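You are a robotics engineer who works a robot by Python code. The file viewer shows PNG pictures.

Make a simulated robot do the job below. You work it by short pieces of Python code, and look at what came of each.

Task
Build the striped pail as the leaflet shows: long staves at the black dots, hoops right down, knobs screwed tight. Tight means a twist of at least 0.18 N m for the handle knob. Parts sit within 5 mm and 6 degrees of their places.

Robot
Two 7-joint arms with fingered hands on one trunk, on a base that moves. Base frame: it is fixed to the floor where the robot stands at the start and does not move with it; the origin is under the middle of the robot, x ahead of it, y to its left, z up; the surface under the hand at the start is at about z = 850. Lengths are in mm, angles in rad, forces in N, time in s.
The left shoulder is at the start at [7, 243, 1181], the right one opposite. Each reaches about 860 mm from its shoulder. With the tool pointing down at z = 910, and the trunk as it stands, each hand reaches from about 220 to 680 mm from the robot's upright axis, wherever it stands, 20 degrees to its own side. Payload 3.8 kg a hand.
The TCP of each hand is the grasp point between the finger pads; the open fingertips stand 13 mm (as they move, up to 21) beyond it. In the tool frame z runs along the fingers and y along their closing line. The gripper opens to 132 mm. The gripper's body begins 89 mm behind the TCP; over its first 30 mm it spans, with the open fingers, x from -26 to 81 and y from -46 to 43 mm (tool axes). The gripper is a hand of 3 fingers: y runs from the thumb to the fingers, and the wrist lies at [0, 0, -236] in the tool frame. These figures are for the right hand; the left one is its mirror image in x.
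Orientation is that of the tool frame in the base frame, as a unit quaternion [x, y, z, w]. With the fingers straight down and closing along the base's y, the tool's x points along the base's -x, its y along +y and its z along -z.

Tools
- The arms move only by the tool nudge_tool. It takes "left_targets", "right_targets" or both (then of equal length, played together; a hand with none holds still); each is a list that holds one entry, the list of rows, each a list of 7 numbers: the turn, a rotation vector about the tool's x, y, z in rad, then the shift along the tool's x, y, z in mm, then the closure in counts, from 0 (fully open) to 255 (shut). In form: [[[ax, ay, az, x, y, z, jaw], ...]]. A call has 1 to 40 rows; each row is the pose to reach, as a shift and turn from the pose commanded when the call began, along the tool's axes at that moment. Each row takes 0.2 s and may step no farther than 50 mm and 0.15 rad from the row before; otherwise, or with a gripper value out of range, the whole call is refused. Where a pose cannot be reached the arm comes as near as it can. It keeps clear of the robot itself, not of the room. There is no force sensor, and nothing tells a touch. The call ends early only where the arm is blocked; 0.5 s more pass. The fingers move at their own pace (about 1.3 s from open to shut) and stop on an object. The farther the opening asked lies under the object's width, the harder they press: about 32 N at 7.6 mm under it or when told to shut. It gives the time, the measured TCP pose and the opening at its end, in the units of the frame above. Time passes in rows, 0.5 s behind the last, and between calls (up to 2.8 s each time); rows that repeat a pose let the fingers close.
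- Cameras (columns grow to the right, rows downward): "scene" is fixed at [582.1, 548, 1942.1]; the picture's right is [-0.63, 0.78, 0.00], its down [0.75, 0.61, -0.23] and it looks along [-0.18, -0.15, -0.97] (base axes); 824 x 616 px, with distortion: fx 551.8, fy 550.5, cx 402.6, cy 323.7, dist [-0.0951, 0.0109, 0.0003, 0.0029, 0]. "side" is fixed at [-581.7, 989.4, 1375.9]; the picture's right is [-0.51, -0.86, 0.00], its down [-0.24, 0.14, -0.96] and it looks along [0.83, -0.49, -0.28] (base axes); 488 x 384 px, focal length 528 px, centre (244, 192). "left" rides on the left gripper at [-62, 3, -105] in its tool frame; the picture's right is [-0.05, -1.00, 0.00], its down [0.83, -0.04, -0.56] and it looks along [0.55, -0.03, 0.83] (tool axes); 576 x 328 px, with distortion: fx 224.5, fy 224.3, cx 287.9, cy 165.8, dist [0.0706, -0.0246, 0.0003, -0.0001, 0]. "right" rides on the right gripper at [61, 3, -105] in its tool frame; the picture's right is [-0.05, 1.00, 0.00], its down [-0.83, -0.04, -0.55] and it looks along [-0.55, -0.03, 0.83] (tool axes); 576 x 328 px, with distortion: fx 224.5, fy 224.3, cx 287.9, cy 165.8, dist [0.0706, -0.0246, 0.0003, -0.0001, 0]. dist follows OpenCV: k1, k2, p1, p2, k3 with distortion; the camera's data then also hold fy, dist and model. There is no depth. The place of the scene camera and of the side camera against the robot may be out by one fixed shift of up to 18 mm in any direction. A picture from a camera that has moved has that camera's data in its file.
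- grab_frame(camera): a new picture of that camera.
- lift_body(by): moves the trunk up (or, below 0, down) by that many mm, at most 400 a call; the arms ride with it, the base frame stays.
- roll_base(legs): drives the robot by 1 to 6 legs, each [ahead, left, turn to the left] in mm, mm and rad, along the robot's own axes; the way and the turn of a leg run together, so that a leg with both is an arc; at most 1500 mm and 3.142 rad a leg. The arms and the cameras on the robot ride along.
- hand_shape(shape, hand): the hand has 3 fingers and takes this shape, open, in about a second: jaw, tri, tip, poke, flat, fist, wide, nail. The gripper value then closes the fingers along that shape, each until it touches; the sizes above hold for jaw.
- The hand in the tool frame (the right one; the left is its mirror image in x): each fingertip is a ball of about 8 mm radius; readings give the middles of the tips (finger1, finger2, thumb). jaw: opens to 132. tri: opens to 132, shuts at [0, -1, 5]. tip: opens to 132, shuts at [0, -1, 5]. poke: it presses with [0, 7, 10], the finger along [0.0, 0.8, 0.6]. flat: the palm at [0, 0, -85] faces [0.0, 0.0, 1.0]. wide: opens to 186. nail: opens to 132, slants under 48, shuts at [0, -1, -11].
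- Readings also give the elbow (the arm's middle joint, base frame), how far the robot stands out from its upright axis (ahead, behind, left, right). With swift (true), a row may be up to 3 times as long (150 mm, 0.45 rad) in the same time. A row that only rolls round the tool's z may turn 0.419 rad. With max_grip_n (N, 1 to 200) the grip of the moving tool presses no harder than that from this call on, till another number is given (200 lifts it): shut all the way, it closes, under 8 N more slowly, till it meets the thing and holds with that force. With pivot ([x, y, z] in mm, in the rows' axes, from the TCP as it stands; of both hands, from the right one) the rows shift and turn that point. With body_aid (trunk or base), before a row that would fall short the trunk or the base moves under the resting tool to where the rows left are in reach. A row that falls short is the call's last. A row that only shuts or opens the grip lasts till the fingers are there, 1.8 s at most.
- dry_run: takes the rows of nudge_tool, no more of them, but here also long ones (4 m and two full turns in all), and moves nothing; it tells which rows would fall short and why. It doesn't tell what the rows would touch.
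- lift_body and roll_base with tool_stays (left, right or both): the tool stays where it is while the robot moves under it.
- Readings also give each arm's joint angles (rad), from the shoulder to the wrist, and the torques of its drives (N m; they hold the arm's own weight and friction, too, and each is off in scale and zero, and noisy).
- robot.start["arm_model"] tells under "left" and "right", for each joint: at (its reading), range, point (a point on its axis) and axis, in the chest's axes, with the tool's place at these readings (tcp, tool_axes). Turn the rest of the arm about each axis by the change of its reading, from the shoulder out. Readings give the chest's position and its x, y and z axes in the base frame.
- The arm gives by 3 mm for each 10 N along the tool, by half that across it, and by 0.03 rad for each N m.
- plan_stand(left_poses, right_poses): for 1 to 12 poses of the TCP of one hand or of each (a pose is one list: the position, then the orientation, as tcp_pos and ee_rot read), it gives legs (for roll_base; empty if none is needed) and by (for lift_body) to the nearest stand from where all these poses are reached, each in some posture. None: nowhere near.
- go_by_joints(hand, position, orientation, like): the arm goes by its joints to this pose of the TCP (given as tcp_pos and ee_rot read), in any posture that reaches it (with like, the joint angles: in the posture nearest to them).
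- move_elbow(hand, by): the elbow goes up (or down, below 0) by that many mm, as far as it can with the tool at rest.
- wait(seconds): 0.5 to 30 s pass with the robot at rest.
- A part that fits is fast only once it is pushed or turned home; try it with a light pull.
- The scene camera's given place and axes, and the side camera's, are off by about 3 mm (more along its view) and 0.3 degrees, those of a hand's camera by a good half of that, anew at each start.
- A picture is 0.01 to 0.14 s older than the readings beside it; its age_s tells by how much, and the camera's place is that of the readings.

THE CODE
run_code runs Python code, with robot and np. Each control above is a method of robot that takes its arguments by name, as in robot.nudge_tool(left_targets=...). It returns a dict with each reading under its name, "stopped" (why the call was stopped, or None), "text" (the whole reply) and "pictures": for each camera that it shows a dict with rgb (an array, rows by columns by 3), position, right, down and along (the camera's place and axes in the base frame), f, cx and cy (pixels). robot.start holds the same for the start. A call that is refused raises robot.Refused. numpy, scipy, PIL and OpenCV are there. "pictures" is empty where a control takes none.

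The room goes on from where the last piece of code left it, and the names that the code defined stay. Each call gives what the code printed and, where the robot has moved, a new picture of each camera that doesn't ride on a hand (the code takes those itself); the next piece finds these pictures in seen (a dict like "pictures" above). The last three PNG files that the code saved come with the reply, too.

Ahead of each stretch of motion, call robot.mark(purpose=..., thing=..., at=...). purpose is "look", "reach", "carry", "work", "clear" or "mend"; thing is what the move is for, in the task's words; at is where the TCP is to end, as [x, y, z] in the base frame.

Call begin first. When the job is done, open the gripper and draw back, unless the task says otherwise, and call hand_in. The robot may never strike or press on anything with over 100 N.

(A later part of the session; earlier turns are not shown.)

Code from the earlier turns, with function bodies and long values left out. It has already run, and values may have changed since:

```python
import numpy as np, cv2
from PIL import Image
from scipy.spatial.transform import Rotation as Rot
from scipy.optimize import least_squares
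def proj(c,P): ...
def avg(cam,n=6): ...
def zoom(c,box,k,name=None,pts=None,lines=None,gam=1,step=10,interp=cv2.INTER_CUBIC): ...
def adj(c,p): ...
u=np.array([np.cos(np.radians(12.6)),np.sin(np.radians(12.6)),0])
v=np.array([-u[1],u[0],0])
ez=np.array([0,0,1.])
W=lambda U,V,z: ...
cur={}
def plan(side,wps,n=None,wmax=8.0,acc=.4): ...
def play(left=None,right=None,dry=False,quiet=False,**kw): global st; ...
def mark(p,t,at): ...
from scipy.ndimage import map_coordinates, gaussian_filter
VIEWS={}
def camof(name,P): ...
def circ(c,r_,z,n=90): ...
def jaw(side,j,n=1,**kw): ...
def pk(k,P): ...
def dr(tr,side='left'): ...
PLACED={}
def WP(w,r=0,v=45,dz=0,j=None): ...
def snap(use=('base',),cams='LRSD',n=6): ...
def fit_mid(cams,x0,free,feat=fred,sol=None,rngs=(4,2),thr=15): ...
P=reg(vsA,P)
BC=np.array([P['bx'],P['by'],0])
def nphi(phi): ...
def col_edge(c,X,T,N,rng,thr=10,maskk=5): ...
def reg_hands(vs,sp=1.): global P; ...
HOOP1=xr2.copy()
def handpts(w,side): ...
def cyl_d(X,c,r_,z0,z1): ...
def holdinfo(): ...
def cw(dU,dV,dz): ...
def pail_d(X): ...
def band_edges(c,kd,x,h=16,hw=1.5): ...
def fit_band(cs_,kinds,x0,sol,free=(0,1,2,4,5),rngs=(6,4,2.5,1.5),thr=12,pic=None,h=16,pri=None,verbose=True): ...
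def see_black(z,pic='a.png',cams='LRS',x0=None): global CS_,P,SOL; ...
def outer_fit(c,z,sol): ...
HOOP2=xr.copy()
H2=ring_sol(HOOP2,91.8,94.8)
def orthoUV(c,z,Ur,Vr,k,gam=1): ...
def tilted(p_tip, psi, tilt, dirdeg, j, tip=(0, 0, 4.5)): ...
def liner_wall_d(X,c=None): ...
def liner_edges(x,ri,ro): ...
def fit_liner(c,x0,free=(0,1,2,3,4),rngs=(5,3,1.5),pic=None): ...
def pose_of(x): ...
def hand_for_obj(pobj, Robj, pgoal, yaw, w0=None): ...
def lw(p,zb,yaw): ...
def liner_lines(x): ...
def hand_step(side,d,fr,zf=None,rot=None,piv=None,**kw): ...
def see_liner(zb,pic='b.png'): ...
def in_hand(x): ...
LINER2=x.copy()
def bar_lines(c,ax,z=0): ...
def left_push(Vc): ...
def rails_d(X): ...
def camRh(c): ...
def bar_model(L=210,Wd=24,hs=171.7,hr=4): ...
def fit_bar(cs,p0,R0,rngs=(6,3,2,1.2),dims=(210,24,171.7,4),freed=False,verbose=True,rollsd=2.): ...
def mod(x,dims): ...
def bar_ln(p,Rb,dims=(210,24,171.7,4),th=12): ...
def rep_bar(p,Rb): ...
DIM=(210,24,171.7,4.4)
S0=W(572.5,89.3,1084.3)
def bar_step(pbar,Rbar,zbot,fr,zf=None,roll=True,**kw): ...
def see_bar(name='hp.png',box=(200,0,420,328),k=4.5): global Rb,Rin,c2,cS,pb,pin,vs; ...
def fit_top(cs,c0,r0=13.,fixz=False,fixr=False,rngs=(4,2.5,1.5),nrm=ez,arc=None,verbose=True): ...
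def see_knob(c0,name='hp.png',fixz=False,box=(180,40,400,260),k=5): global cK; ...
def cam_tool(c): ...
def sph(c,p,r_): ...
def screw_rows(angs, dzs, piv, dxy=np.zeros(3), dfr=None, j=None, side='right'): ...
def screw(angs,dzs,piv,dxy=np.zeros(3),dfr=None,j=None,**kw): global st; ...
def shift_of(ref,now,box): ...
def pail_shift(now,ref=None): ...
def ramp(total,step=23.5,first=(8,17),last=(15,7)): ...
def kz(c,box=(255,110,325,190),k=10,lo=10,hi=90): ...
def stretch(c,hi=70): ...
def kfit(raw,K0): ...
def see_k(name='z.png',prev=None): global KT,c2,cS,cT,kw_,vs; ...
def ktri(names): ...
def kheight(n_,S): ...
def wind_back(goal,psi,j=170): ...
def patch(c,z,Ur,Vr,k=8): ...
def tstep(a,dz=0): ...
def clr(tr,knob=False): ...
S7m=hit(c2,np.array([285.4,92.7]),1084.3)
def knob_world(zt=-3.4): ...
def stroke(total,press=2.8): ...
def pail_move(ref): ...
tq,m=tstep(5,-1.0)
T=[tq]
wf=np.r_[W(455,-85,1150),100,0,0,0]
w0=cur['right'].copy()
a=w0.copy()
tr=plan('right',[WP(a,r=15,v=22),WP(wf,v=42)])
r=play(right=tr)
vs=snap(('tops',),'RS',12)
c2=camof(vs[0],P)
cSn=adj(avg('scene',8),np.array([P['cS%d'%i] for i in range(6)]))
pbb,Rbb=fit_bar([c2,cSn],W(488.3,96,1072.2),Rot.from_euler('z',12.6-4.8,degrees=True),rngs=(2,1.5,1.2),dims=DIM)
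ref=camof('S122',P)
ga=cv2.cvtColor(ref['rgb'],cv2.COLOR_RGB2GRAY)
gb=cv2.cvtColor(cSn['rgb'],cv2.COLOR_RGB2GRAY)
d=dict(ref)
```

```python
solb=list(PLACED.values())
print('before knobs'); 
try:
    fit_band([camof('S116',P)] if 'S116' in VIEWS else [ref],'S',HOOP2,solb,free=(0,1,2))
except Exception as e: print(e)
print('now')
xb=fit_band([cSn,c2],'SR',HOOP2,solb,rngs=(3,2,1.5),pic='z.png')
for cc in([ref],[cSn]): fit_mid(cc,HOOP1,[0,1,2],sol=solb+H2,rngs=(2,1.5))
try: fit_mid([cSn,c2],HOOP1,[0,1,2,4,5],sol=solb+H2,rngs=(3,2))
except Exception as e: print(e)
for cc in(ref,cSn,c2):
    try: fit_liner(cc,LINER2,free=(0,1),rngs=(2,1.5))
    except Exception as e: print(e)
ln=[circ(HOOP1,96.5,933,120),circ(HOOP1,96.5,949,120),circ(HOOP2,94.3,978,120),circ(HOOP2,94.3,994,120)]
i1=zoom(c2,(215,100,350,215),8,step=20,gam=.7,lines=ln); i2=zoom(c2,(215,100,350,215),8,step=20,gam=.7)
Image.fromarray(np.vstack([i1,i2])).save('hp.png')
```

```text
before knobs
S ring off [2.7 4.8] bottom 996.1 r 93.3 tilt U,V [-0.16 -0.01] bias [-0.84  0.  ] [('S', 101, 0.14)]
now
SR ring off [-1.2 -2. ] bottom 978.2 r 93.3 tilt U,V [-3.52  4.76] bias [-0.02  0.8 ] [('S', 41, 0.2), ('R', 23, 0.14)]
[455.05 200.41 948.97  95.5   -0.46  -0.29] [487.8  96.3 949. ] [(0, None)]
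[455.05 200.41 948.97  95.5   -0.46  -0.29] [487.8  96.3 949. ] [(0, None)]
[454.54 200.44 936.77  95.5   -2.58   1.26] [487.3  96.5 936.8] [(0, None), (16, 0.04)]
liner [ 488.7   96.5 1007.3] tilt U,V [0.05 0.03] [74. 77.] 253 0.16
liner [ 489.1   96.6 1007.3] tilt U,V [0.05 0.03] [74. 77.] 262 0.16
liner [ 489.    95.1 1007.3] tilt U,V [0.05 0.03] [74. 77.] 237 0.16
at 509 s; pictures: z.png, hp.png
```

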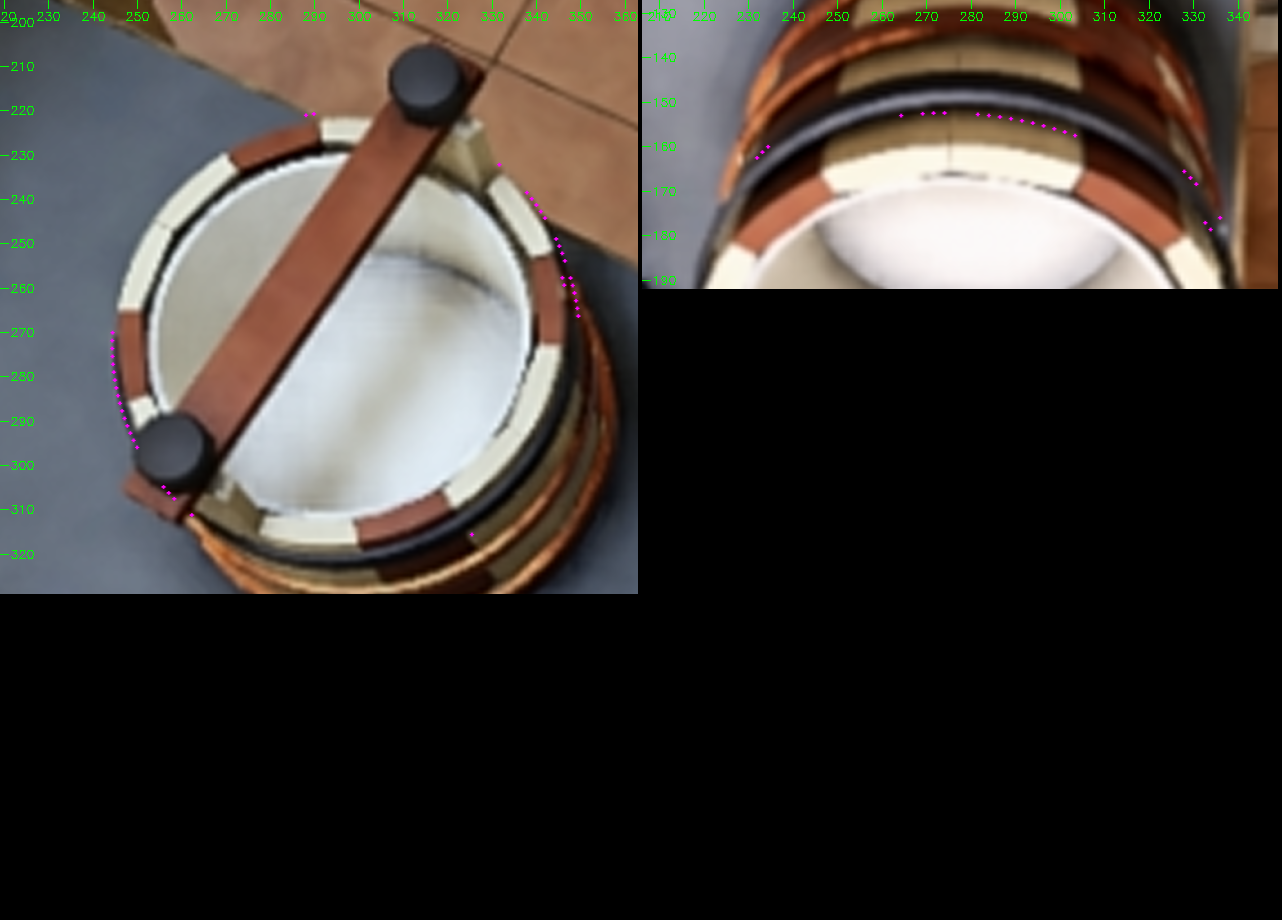

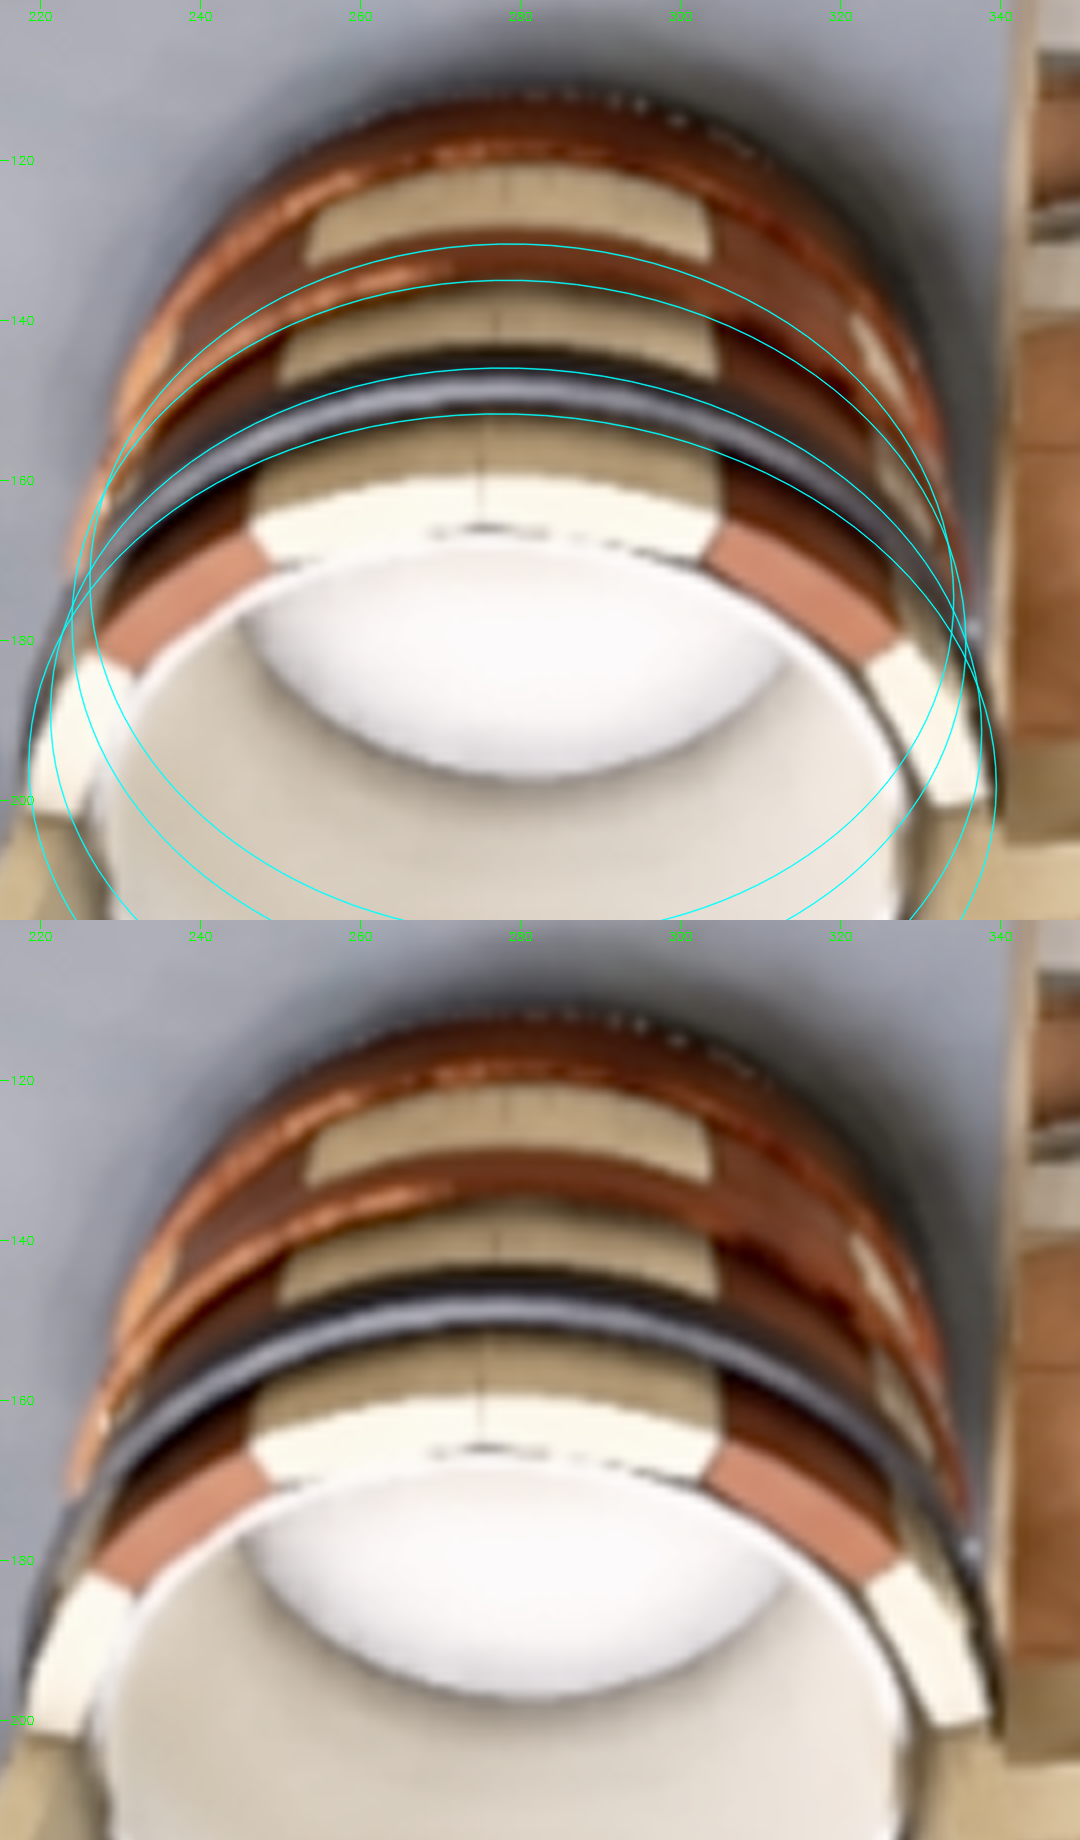

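```python
def prof(c,phi,dphi=6):
    # grey profile down the pail's outside, along the line from the stave top to the base rim
    out=0; s=np.arange(-.25,1.15,.004)
    for a in np.linspace(phi-dphi,phi+dphi,9):
        n=nphi(a); A=proj(c,np.r_[(BC+n*90.5)[:2],1010.]); B=proj(c,np.r_[(BC+n*100)[:2],890.]); Q=A+np.outer(s,B-A)
        out=out+map_coordinates(c['rgb'].astype(float).mean(2),[Q[:,1],Q[:,0]],order=3)
    return s*np.linalg.norm(B-A),out/9
refs=[camof(n_,P) for n_ in('S118','S119','S120','S121')]
W_,H_=1500,300; ims=[]
for phi in(21,73,98,47):
    im=np.full((H_,W_,3),255,np.uint8)
    for c,col in [(x,(0,0,255)) for x in refs[2:]]+[(cSn,(255,0,0))]:
        s,p=prof(c,phi,5); pts=np.c_[(s+6)*48,H_-10-p*1.15].astype(np.int32); cv2.polylines(im,[pts],False,col,1,cv2.LINE_AA)
    for k in range(-5,25): cv2.line(im,(int((k+6)*48),H_-8),(int((k+6)*48),H_),(0,0,0),1); cv2.putText(im,str(k),(int((k+6)*48)-6,H_-12),0,.4,(0,0,0),1)
    cv2.putText(im,'phi %d blue before, red now'%phi,(900,20),0,.6,(0,0,0),1); ims.append(im)
Image.fromarray(np.vstack(ims)).save('z.png')
for phi in(21,47,73,98):
    n=nphi(phi); A=np.r_[(BC+n*96)[:2],986.]; print(phi,'px per mm: up',np.linalg.norm(proj(cSn,A+ez)-proj(cSn,A)).round(2),'out',np.linalg.norm(proj(cSn,A+n)-proj(cSn,A)).round(2))
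```

```text
21 px per mm: up 0.17 out 0.55
47 px per mm: up 0.16 out 0.54
73 px per mm: up 0.16 out 0.54
98 px per mm: up 0.17 out 0.55
at 509 s; pictures: z.png
```

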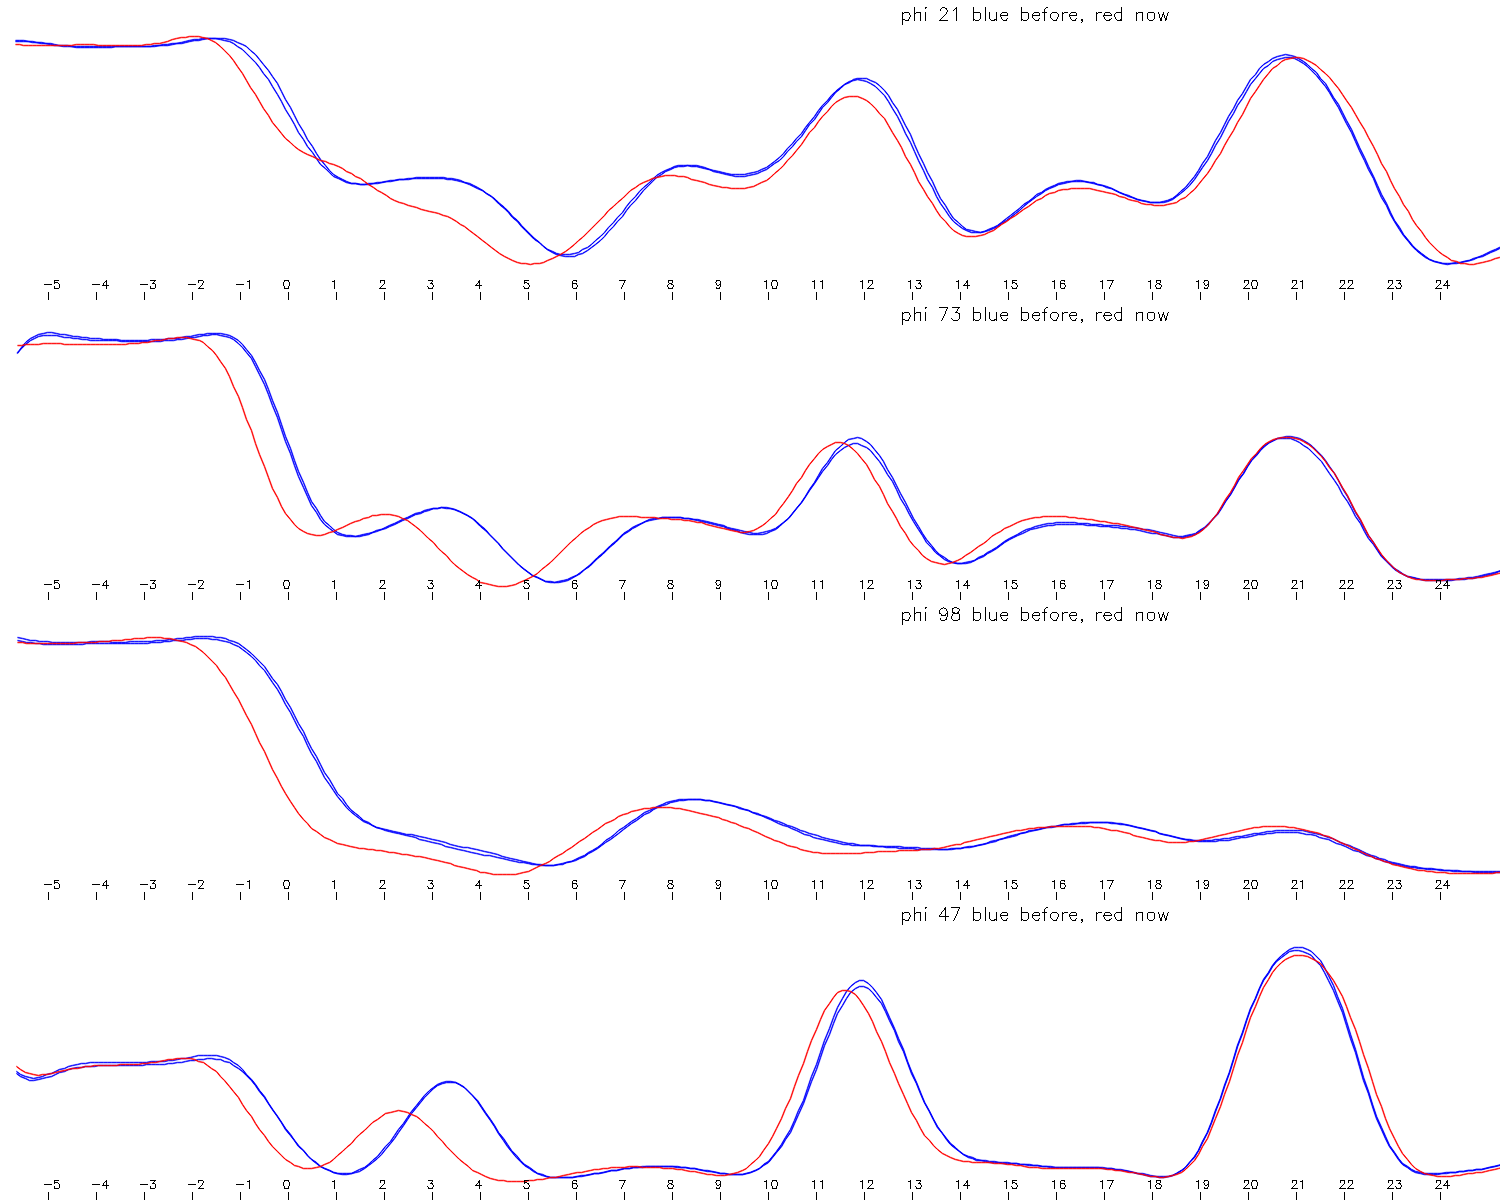

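```python
def prof2(c,phi,dphi=5,z=1000.):
    out=0; rr=np.arange(70,104,.1)
    for a in np.linspace(phi-dphi,phi+dphi,9):
        Q=proj(c,np.c_[BC[:2]+np.outer(rr,nphi(a)[:2]),np.full(len(rr),z)]); out=out+map_coordinates(c['rgb'].astype(float).mean(2),[Q[:,1],Q[:,0]],order=3)
    return rr,out/9
print([n for n in VIEWS if n[0]=='S'][-58:-48])
refs=[camof(n_,P) for n_ in('S116','S117') if n_ in VIEWS]
ims=[]
for phi in(-30,-50,-75,130,150):
    im=np.full((260,1500,3),255,np.uint8)
    for c,col in [(x,(0,0,255)) for x in refs]+[(cSn,(255,0,0))]:
        s,p=prof2(c,phi,4,990.); pts=np.c_[(s-70)*44,250-p].astype(np.int32); cv2.polylines(im,[pts],False,col,1,cv2.LINE_AA)
    for k in range(70,104,2): cv2.putText(im,str(k),(int((k-70)*44)-6,252),0,.4,(0,0,0),1)
    cv2.putText(im,'phi %d'%phi,(1300,20),0,.6,(0,0,0),1); ims.append(im)
Image.fromarray(np.vstack(ims)).save('z.png')
Image.fromarray(np.hstack([zoom(refs[-1],(235,215,365,345),7.5,step=20,gam=.7),zoom(cSn,(235,215,365,345),7.5,step=20,gam=.7)])).save('hp.png')
```

```text
['S111', 'S112', 'S114', 'S115', 'S116', 'S117', 'S118', 'S119', 'S120', 'S121']
at 509 s; pictures: z.png, hp.png
```

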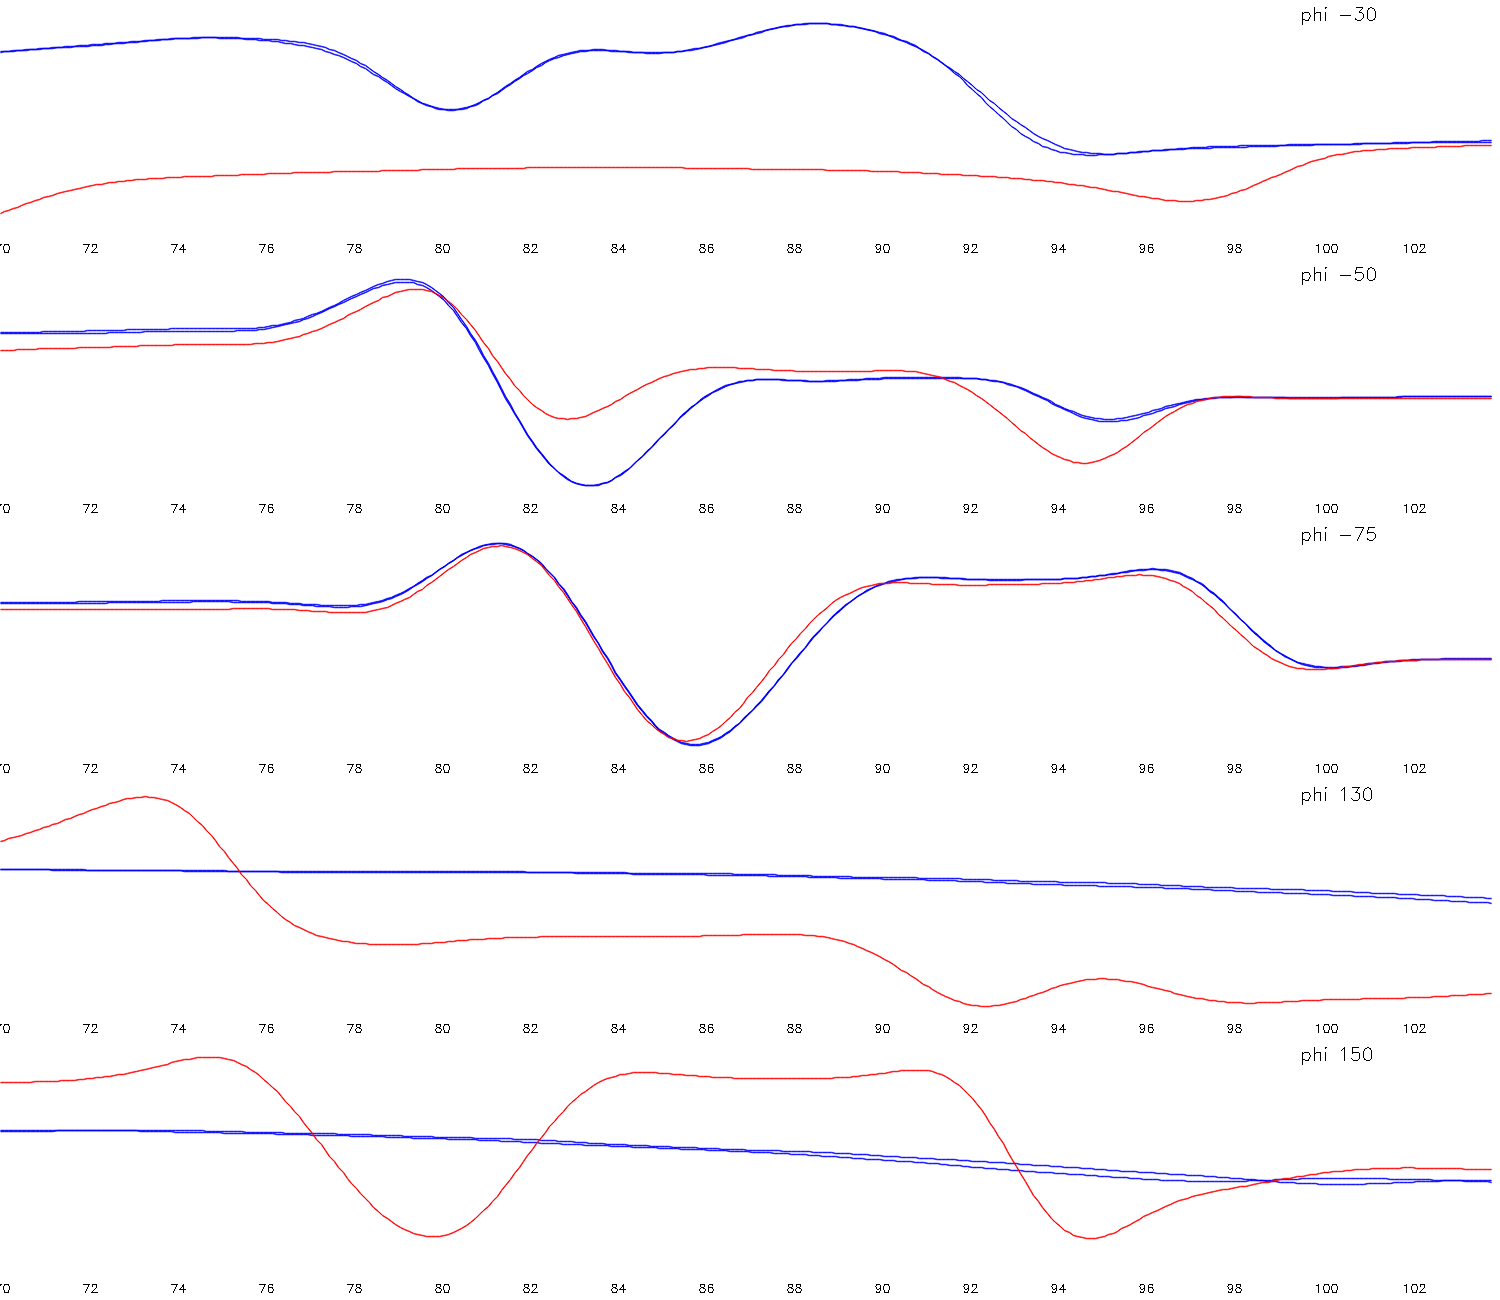

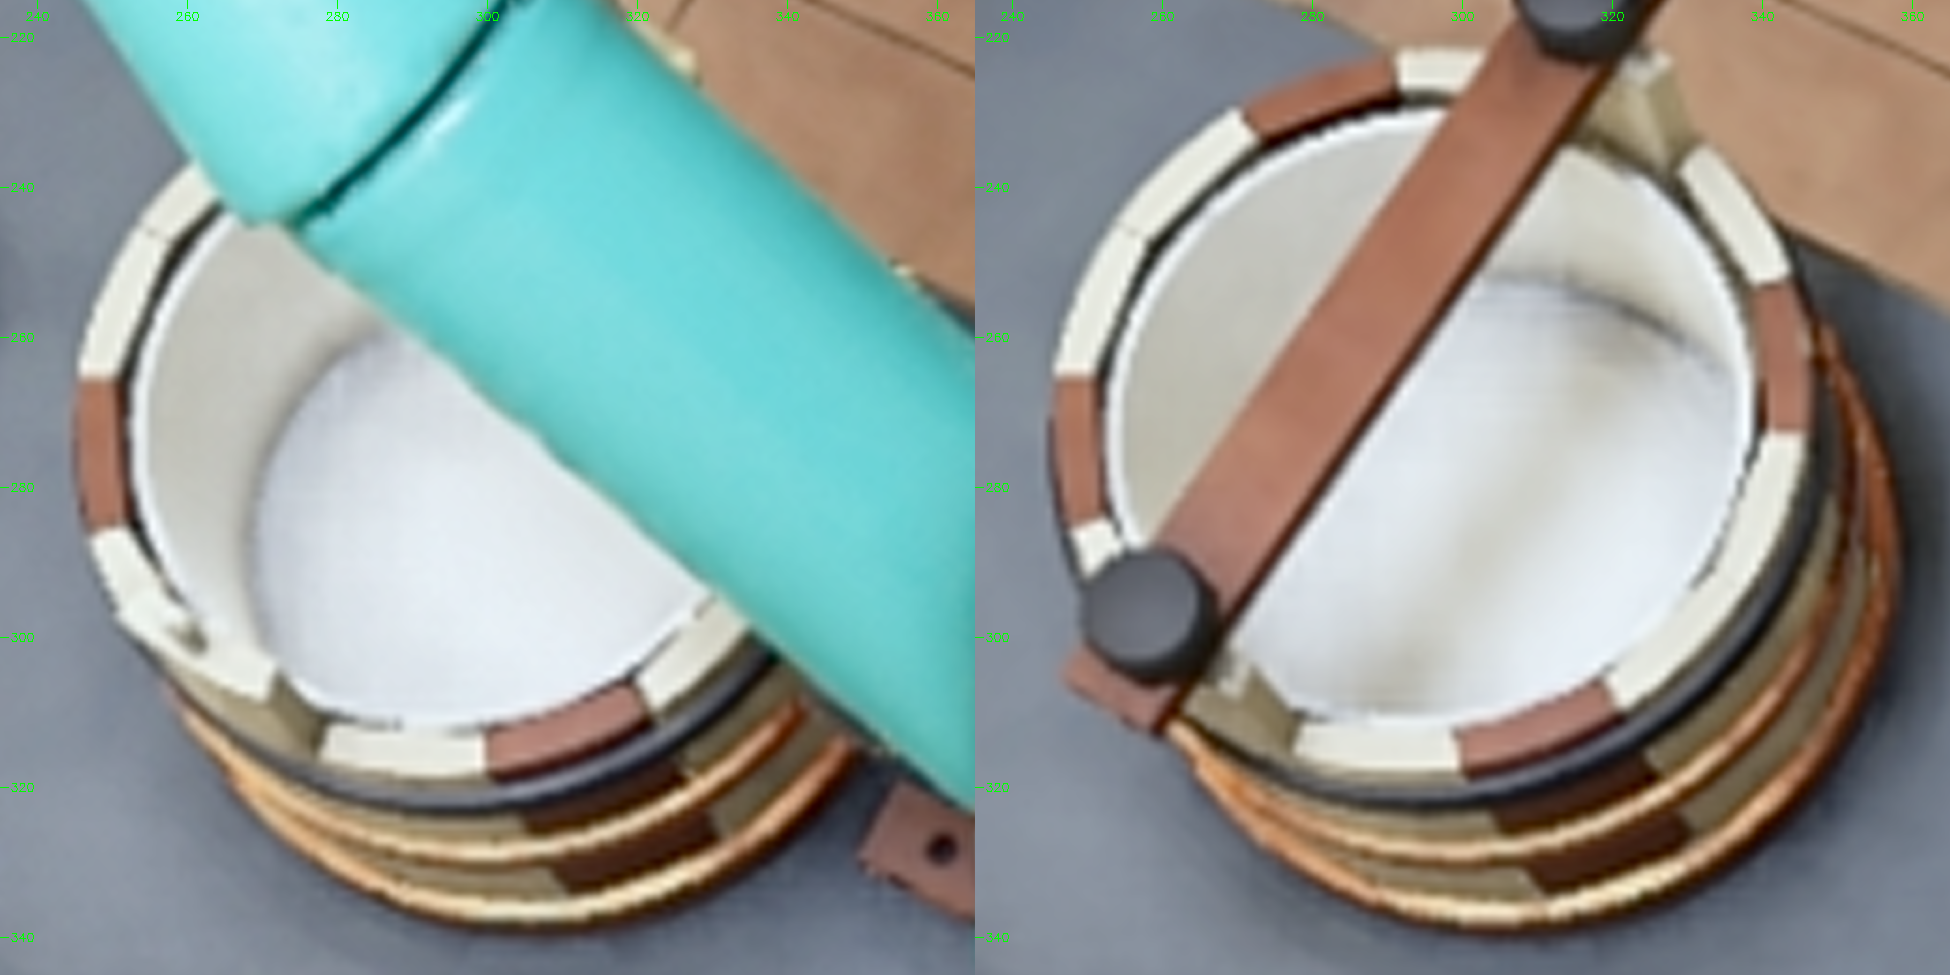

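```python
def rawcam(n_,off=(0.3,0.3,1.0)):
    c=camRh(VIEWS[n_]['c']); c=dict(c); c['position']=c['position']+np.array(off); return c
names=['R169','R168','R167','R166','R165','R163','R162','R161']
cams=[rawcam(n_) for n_ in names]+[cSn]
def top_model(k):
    c_,n_,_=pk(k,P); t_=np.cross(ez,n_); s=np.arange(-13,13.1,2.)
    Xi=np.c_[c_[:2]+np.outer(s,t_[:2]),np.full(len(s),1010.)]
    ang=s/90.5; No=np.outer(np.cos(ang),n_)+np.outer(np.sin(ang),t_); Xo=np.c_[BC[:2]+No[:,:2]*90.5,np.full(len(s),1010.)]
    return np.r_[Xi,Xo],np.r_[np.tile(t_,(len(s),1)),np.cross(ez,No)],np.r_[np.tile(-n_,(len(s),1)),No],n_
def occl(c,X):
    # hidden by the bar?
    p=c['position']; bad=np.zeros(len(X),bool)
    for z in(1058,1066,1074,1091):
        Y=p+(X-p)*((z-p[2])/(X[:,2]-p[2]))[:,None]; L=Rbb.inv().apply(Y-pbb); bad|=(np.abs(L[:,0])<108)&(np.abs(L[:,1])<16)
    return bad
for k in range(14):
    if k in(0,7): continue
    X,T,N,n_=top_model(k); x=np.zeros(2)
    for rg in(2.5,1.5):
        obs=[]
        for c in cams:
            Xc=X+n_*x[0]+ez*x[1]; ok,q,nv=col_edge(c,Xc,T,N,rg if c is not cSn else 1.5,thr=14); ok&=~occl(c,Xc); ok[:14]&=False; obs.append((ok,q,nv))
        f=lambda y:np.concatenate([((proj(c,X+n_*y[0]+ez*y[1])-q)*nv).sum(1)[ok] for c,(ok,q,nv) in zip(cams,obs)])
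        o=least_squares(f,x,loss='soft_l1',f_scale=.4); x=o.x
    print(k,'phi',round(float(np.degrees(np.arctan2(n_@v,n_@u)))),'out',x[0].round(1),'up',x[1].round(1),[int(ob[0].sum()) for ob in obs],np.median(np.abs(o.fun)).round(2))
ims=[zoom(rawcam(n_),(0,0,576,328),1.7,step=0,gam=.8,lines=[circ(BC,90.5,1010.)]) for n_ in('R168','R166','R163','R162')]
Image.fromarray(np.vstack([np.hstack(ims[:2]),np.hstack(ims[2:])])).save('hp.png')
```

```text
1 phi 21 out -0.6 up 2.2 [4, 0, 0, 0, 0, 0, 1, 13, 14] 0.13
2 phi 47 out -0.9 up 1.5 [0, 0, 3, 10, 2, 0, 10, 0, 14] 0.16
3 phi 73 out -0.6 up 1.1 [0, 0, 0, 14, 14, 0, 14, 0, 14] 0.2
4 phi 98 out -0.9 up 1.9 [0, 0, 0, 14, 0, 0, 14, 0, 14] 0.16
5 phi 124 out -0.6 up 2.2 [0, 3, 3, 14, 0, 14, 14, 14, 14] 0.5
6 phi 150 out 0.3 up 2.4 [3, 0, 0, 0, 0, 14, 14, 14, 14] 0.45
8 phi -159 out -0.5 up 2.1 [12, 14, 14, 14, 14, 2, 0, 11, 1] 0.35
9 phi -133 out 0.2 up 1.2 [14, 1, 3, 7, 2, 14, 11, 9, 7] 0.67
10 phi -107 out 0.4 up 0.6 [14, 0, 0, 0, 0, 0, 14, 0, 14] 0.15
11 phi -82 out 0.2 up 0.9 [14, 0, 0, 0, 0, 0, 14, 14, 14] 0.29
12 phi -56 out -0.7 up 1.9 [14, 1, 1, 0, 0, 0, 10, 14, 14] 0.32
13 phi -30 out -1.9 up 0.8 [14, 14, 14, 0, 2, 0, 0, 4, 0] 0.16
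at 509 s; pictures: hp.png
```

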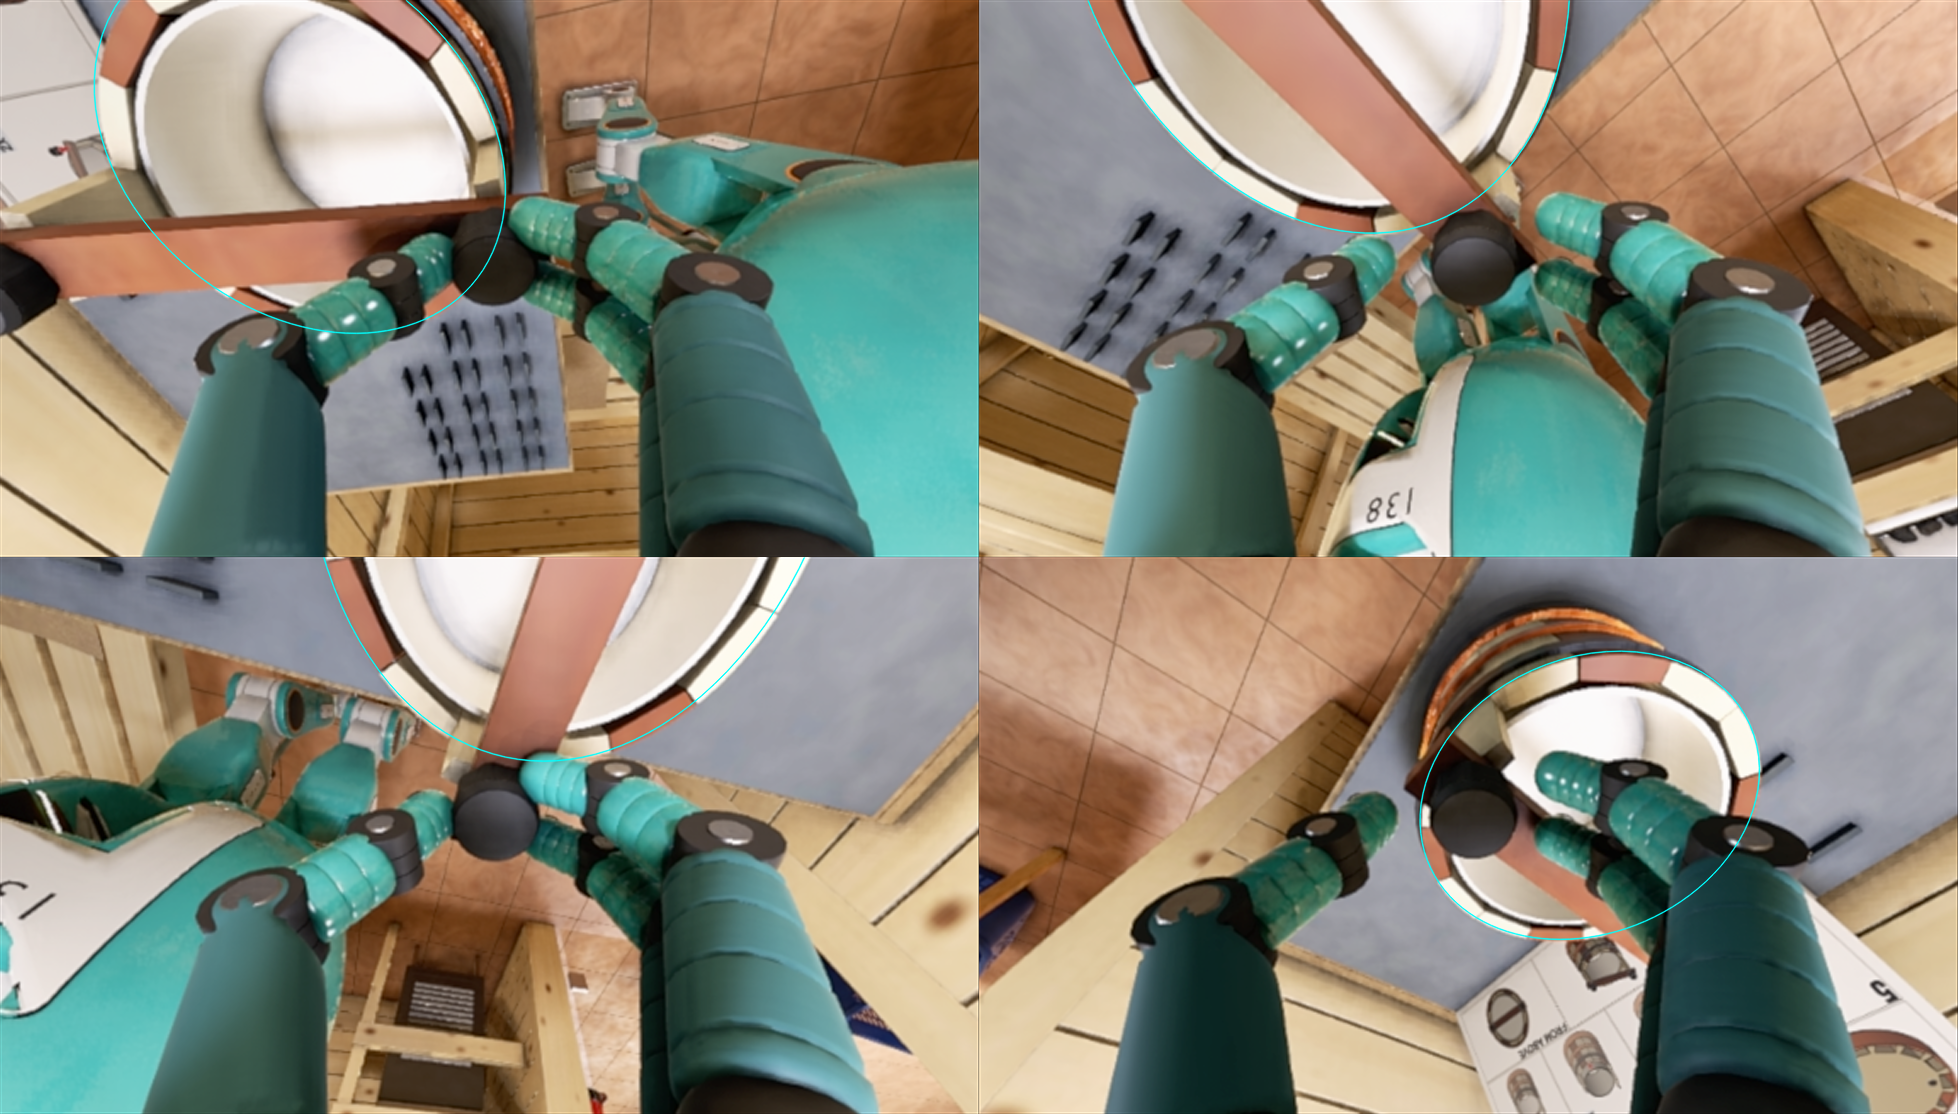

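```python
from PIL import Image
import numpy as np
for cam in ("scene","side","right"):
    r = robot.grab_frame(camera=cam)
    p = r["pictures"][cam]
    im = Image.fromarray(p["rgb"])
    im = im.resize((im.width*2, im.height*2), Image.LANCZOS)
    im.save(f"/tmp/final_{cam}.png")
print(r["text"][:1200])
```

```text
taken
at 509 s; pictures: final_scene.png, final_side.png, final_right.png
```

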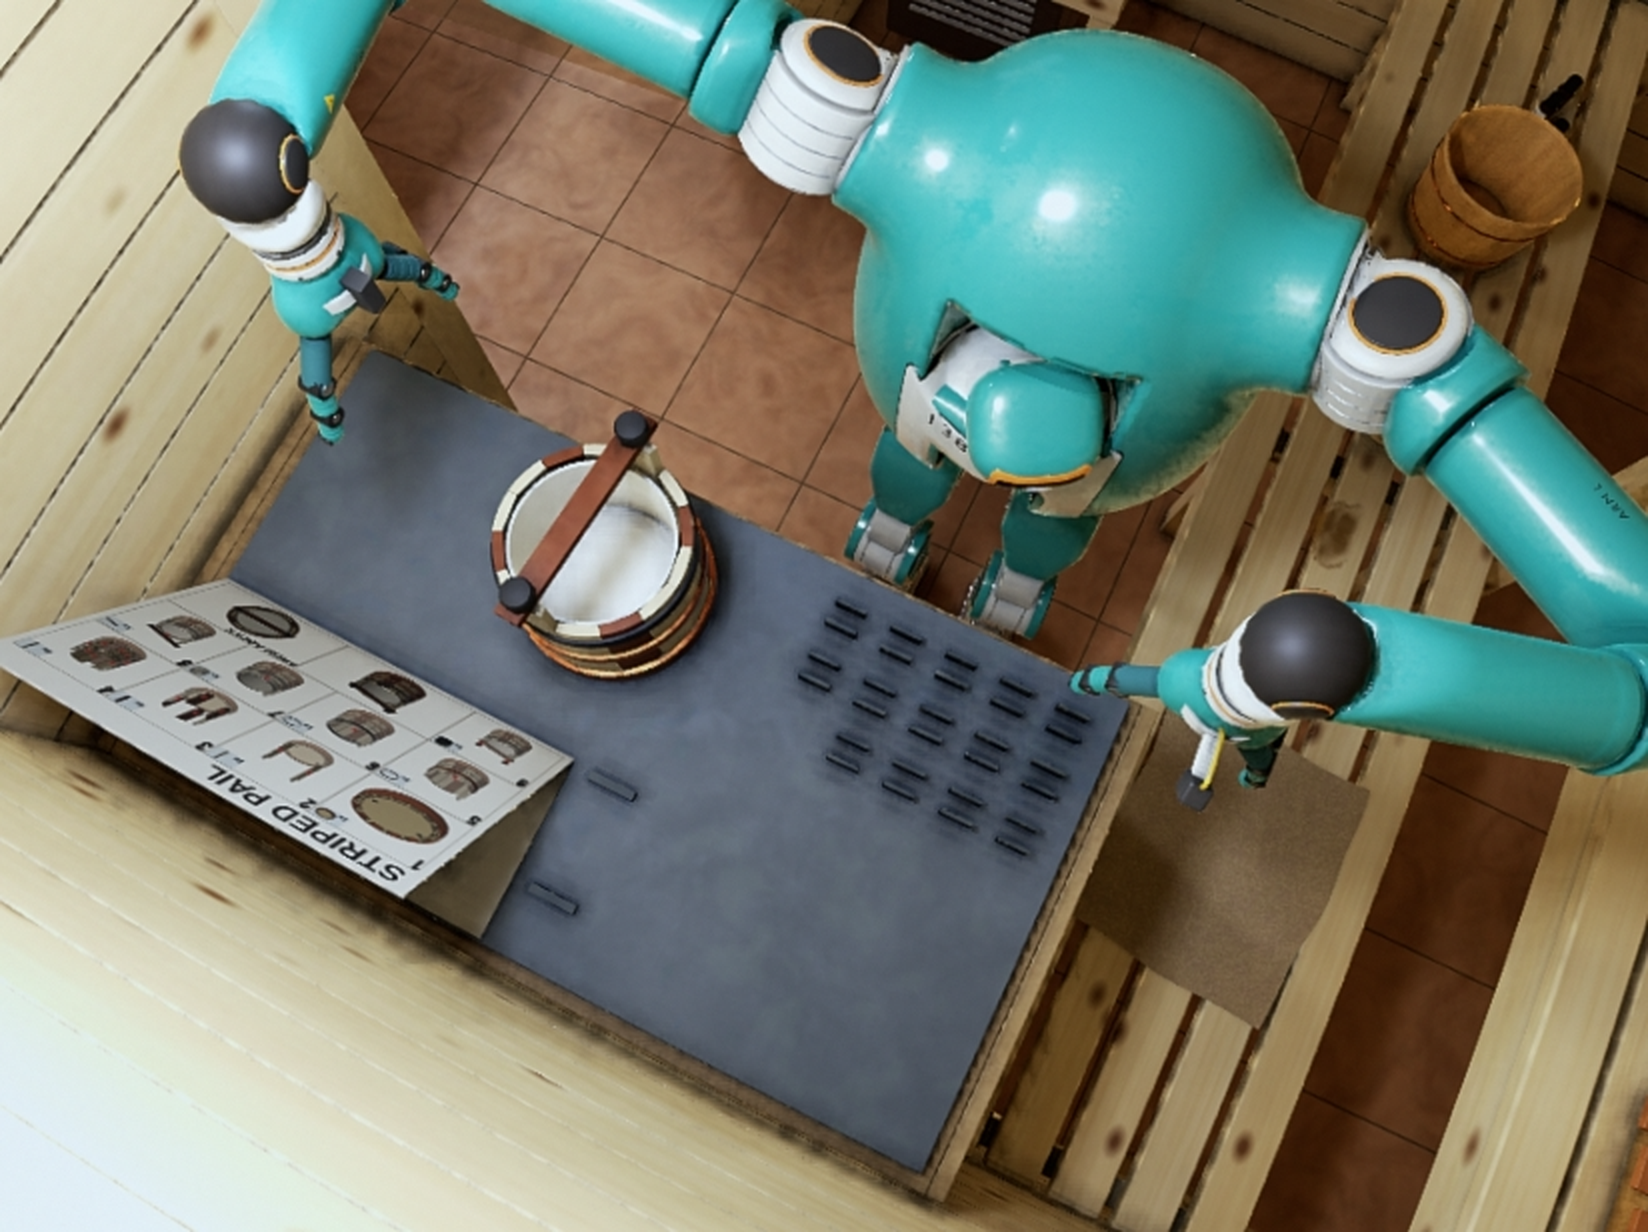

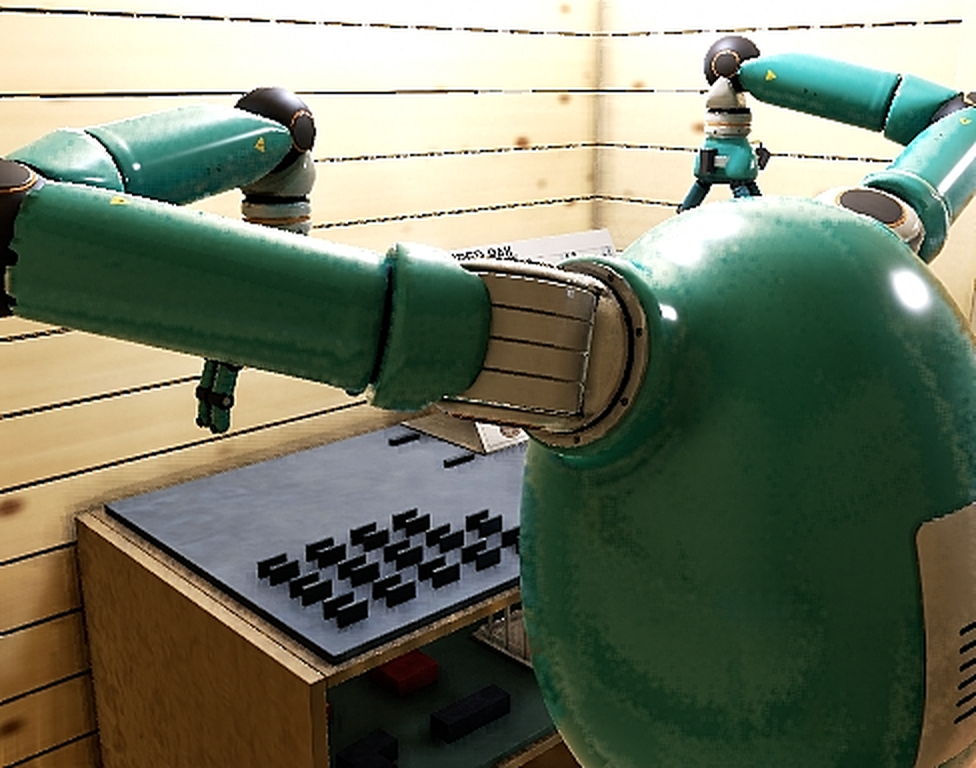

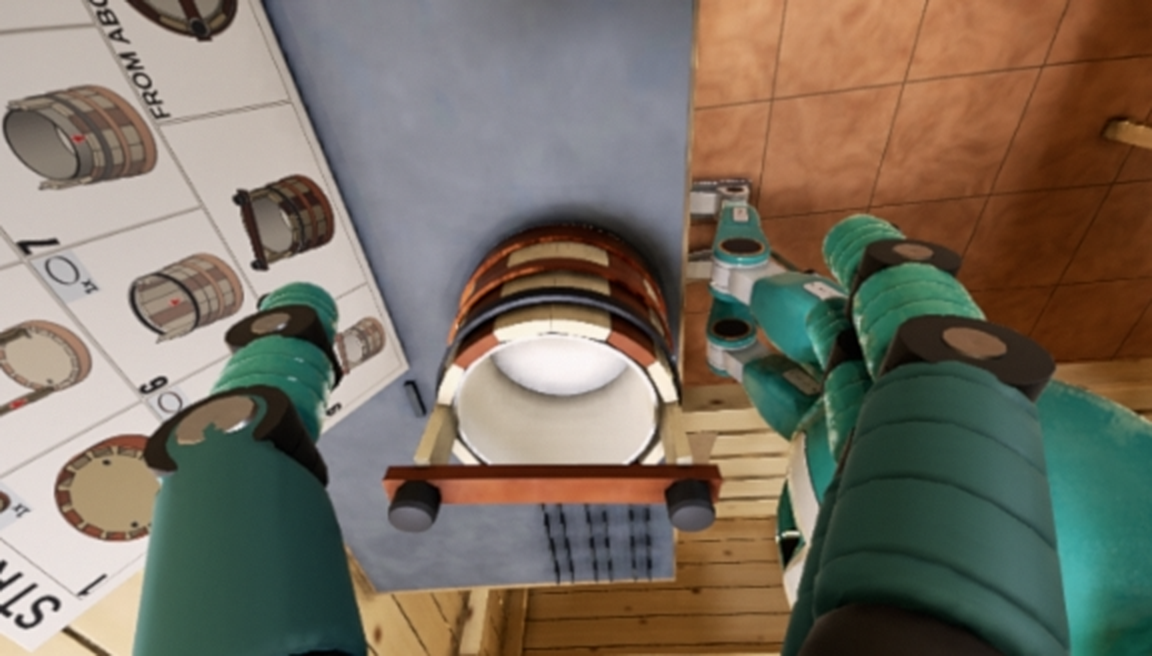

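Request:
hand_in()

```text
Handed in.
```

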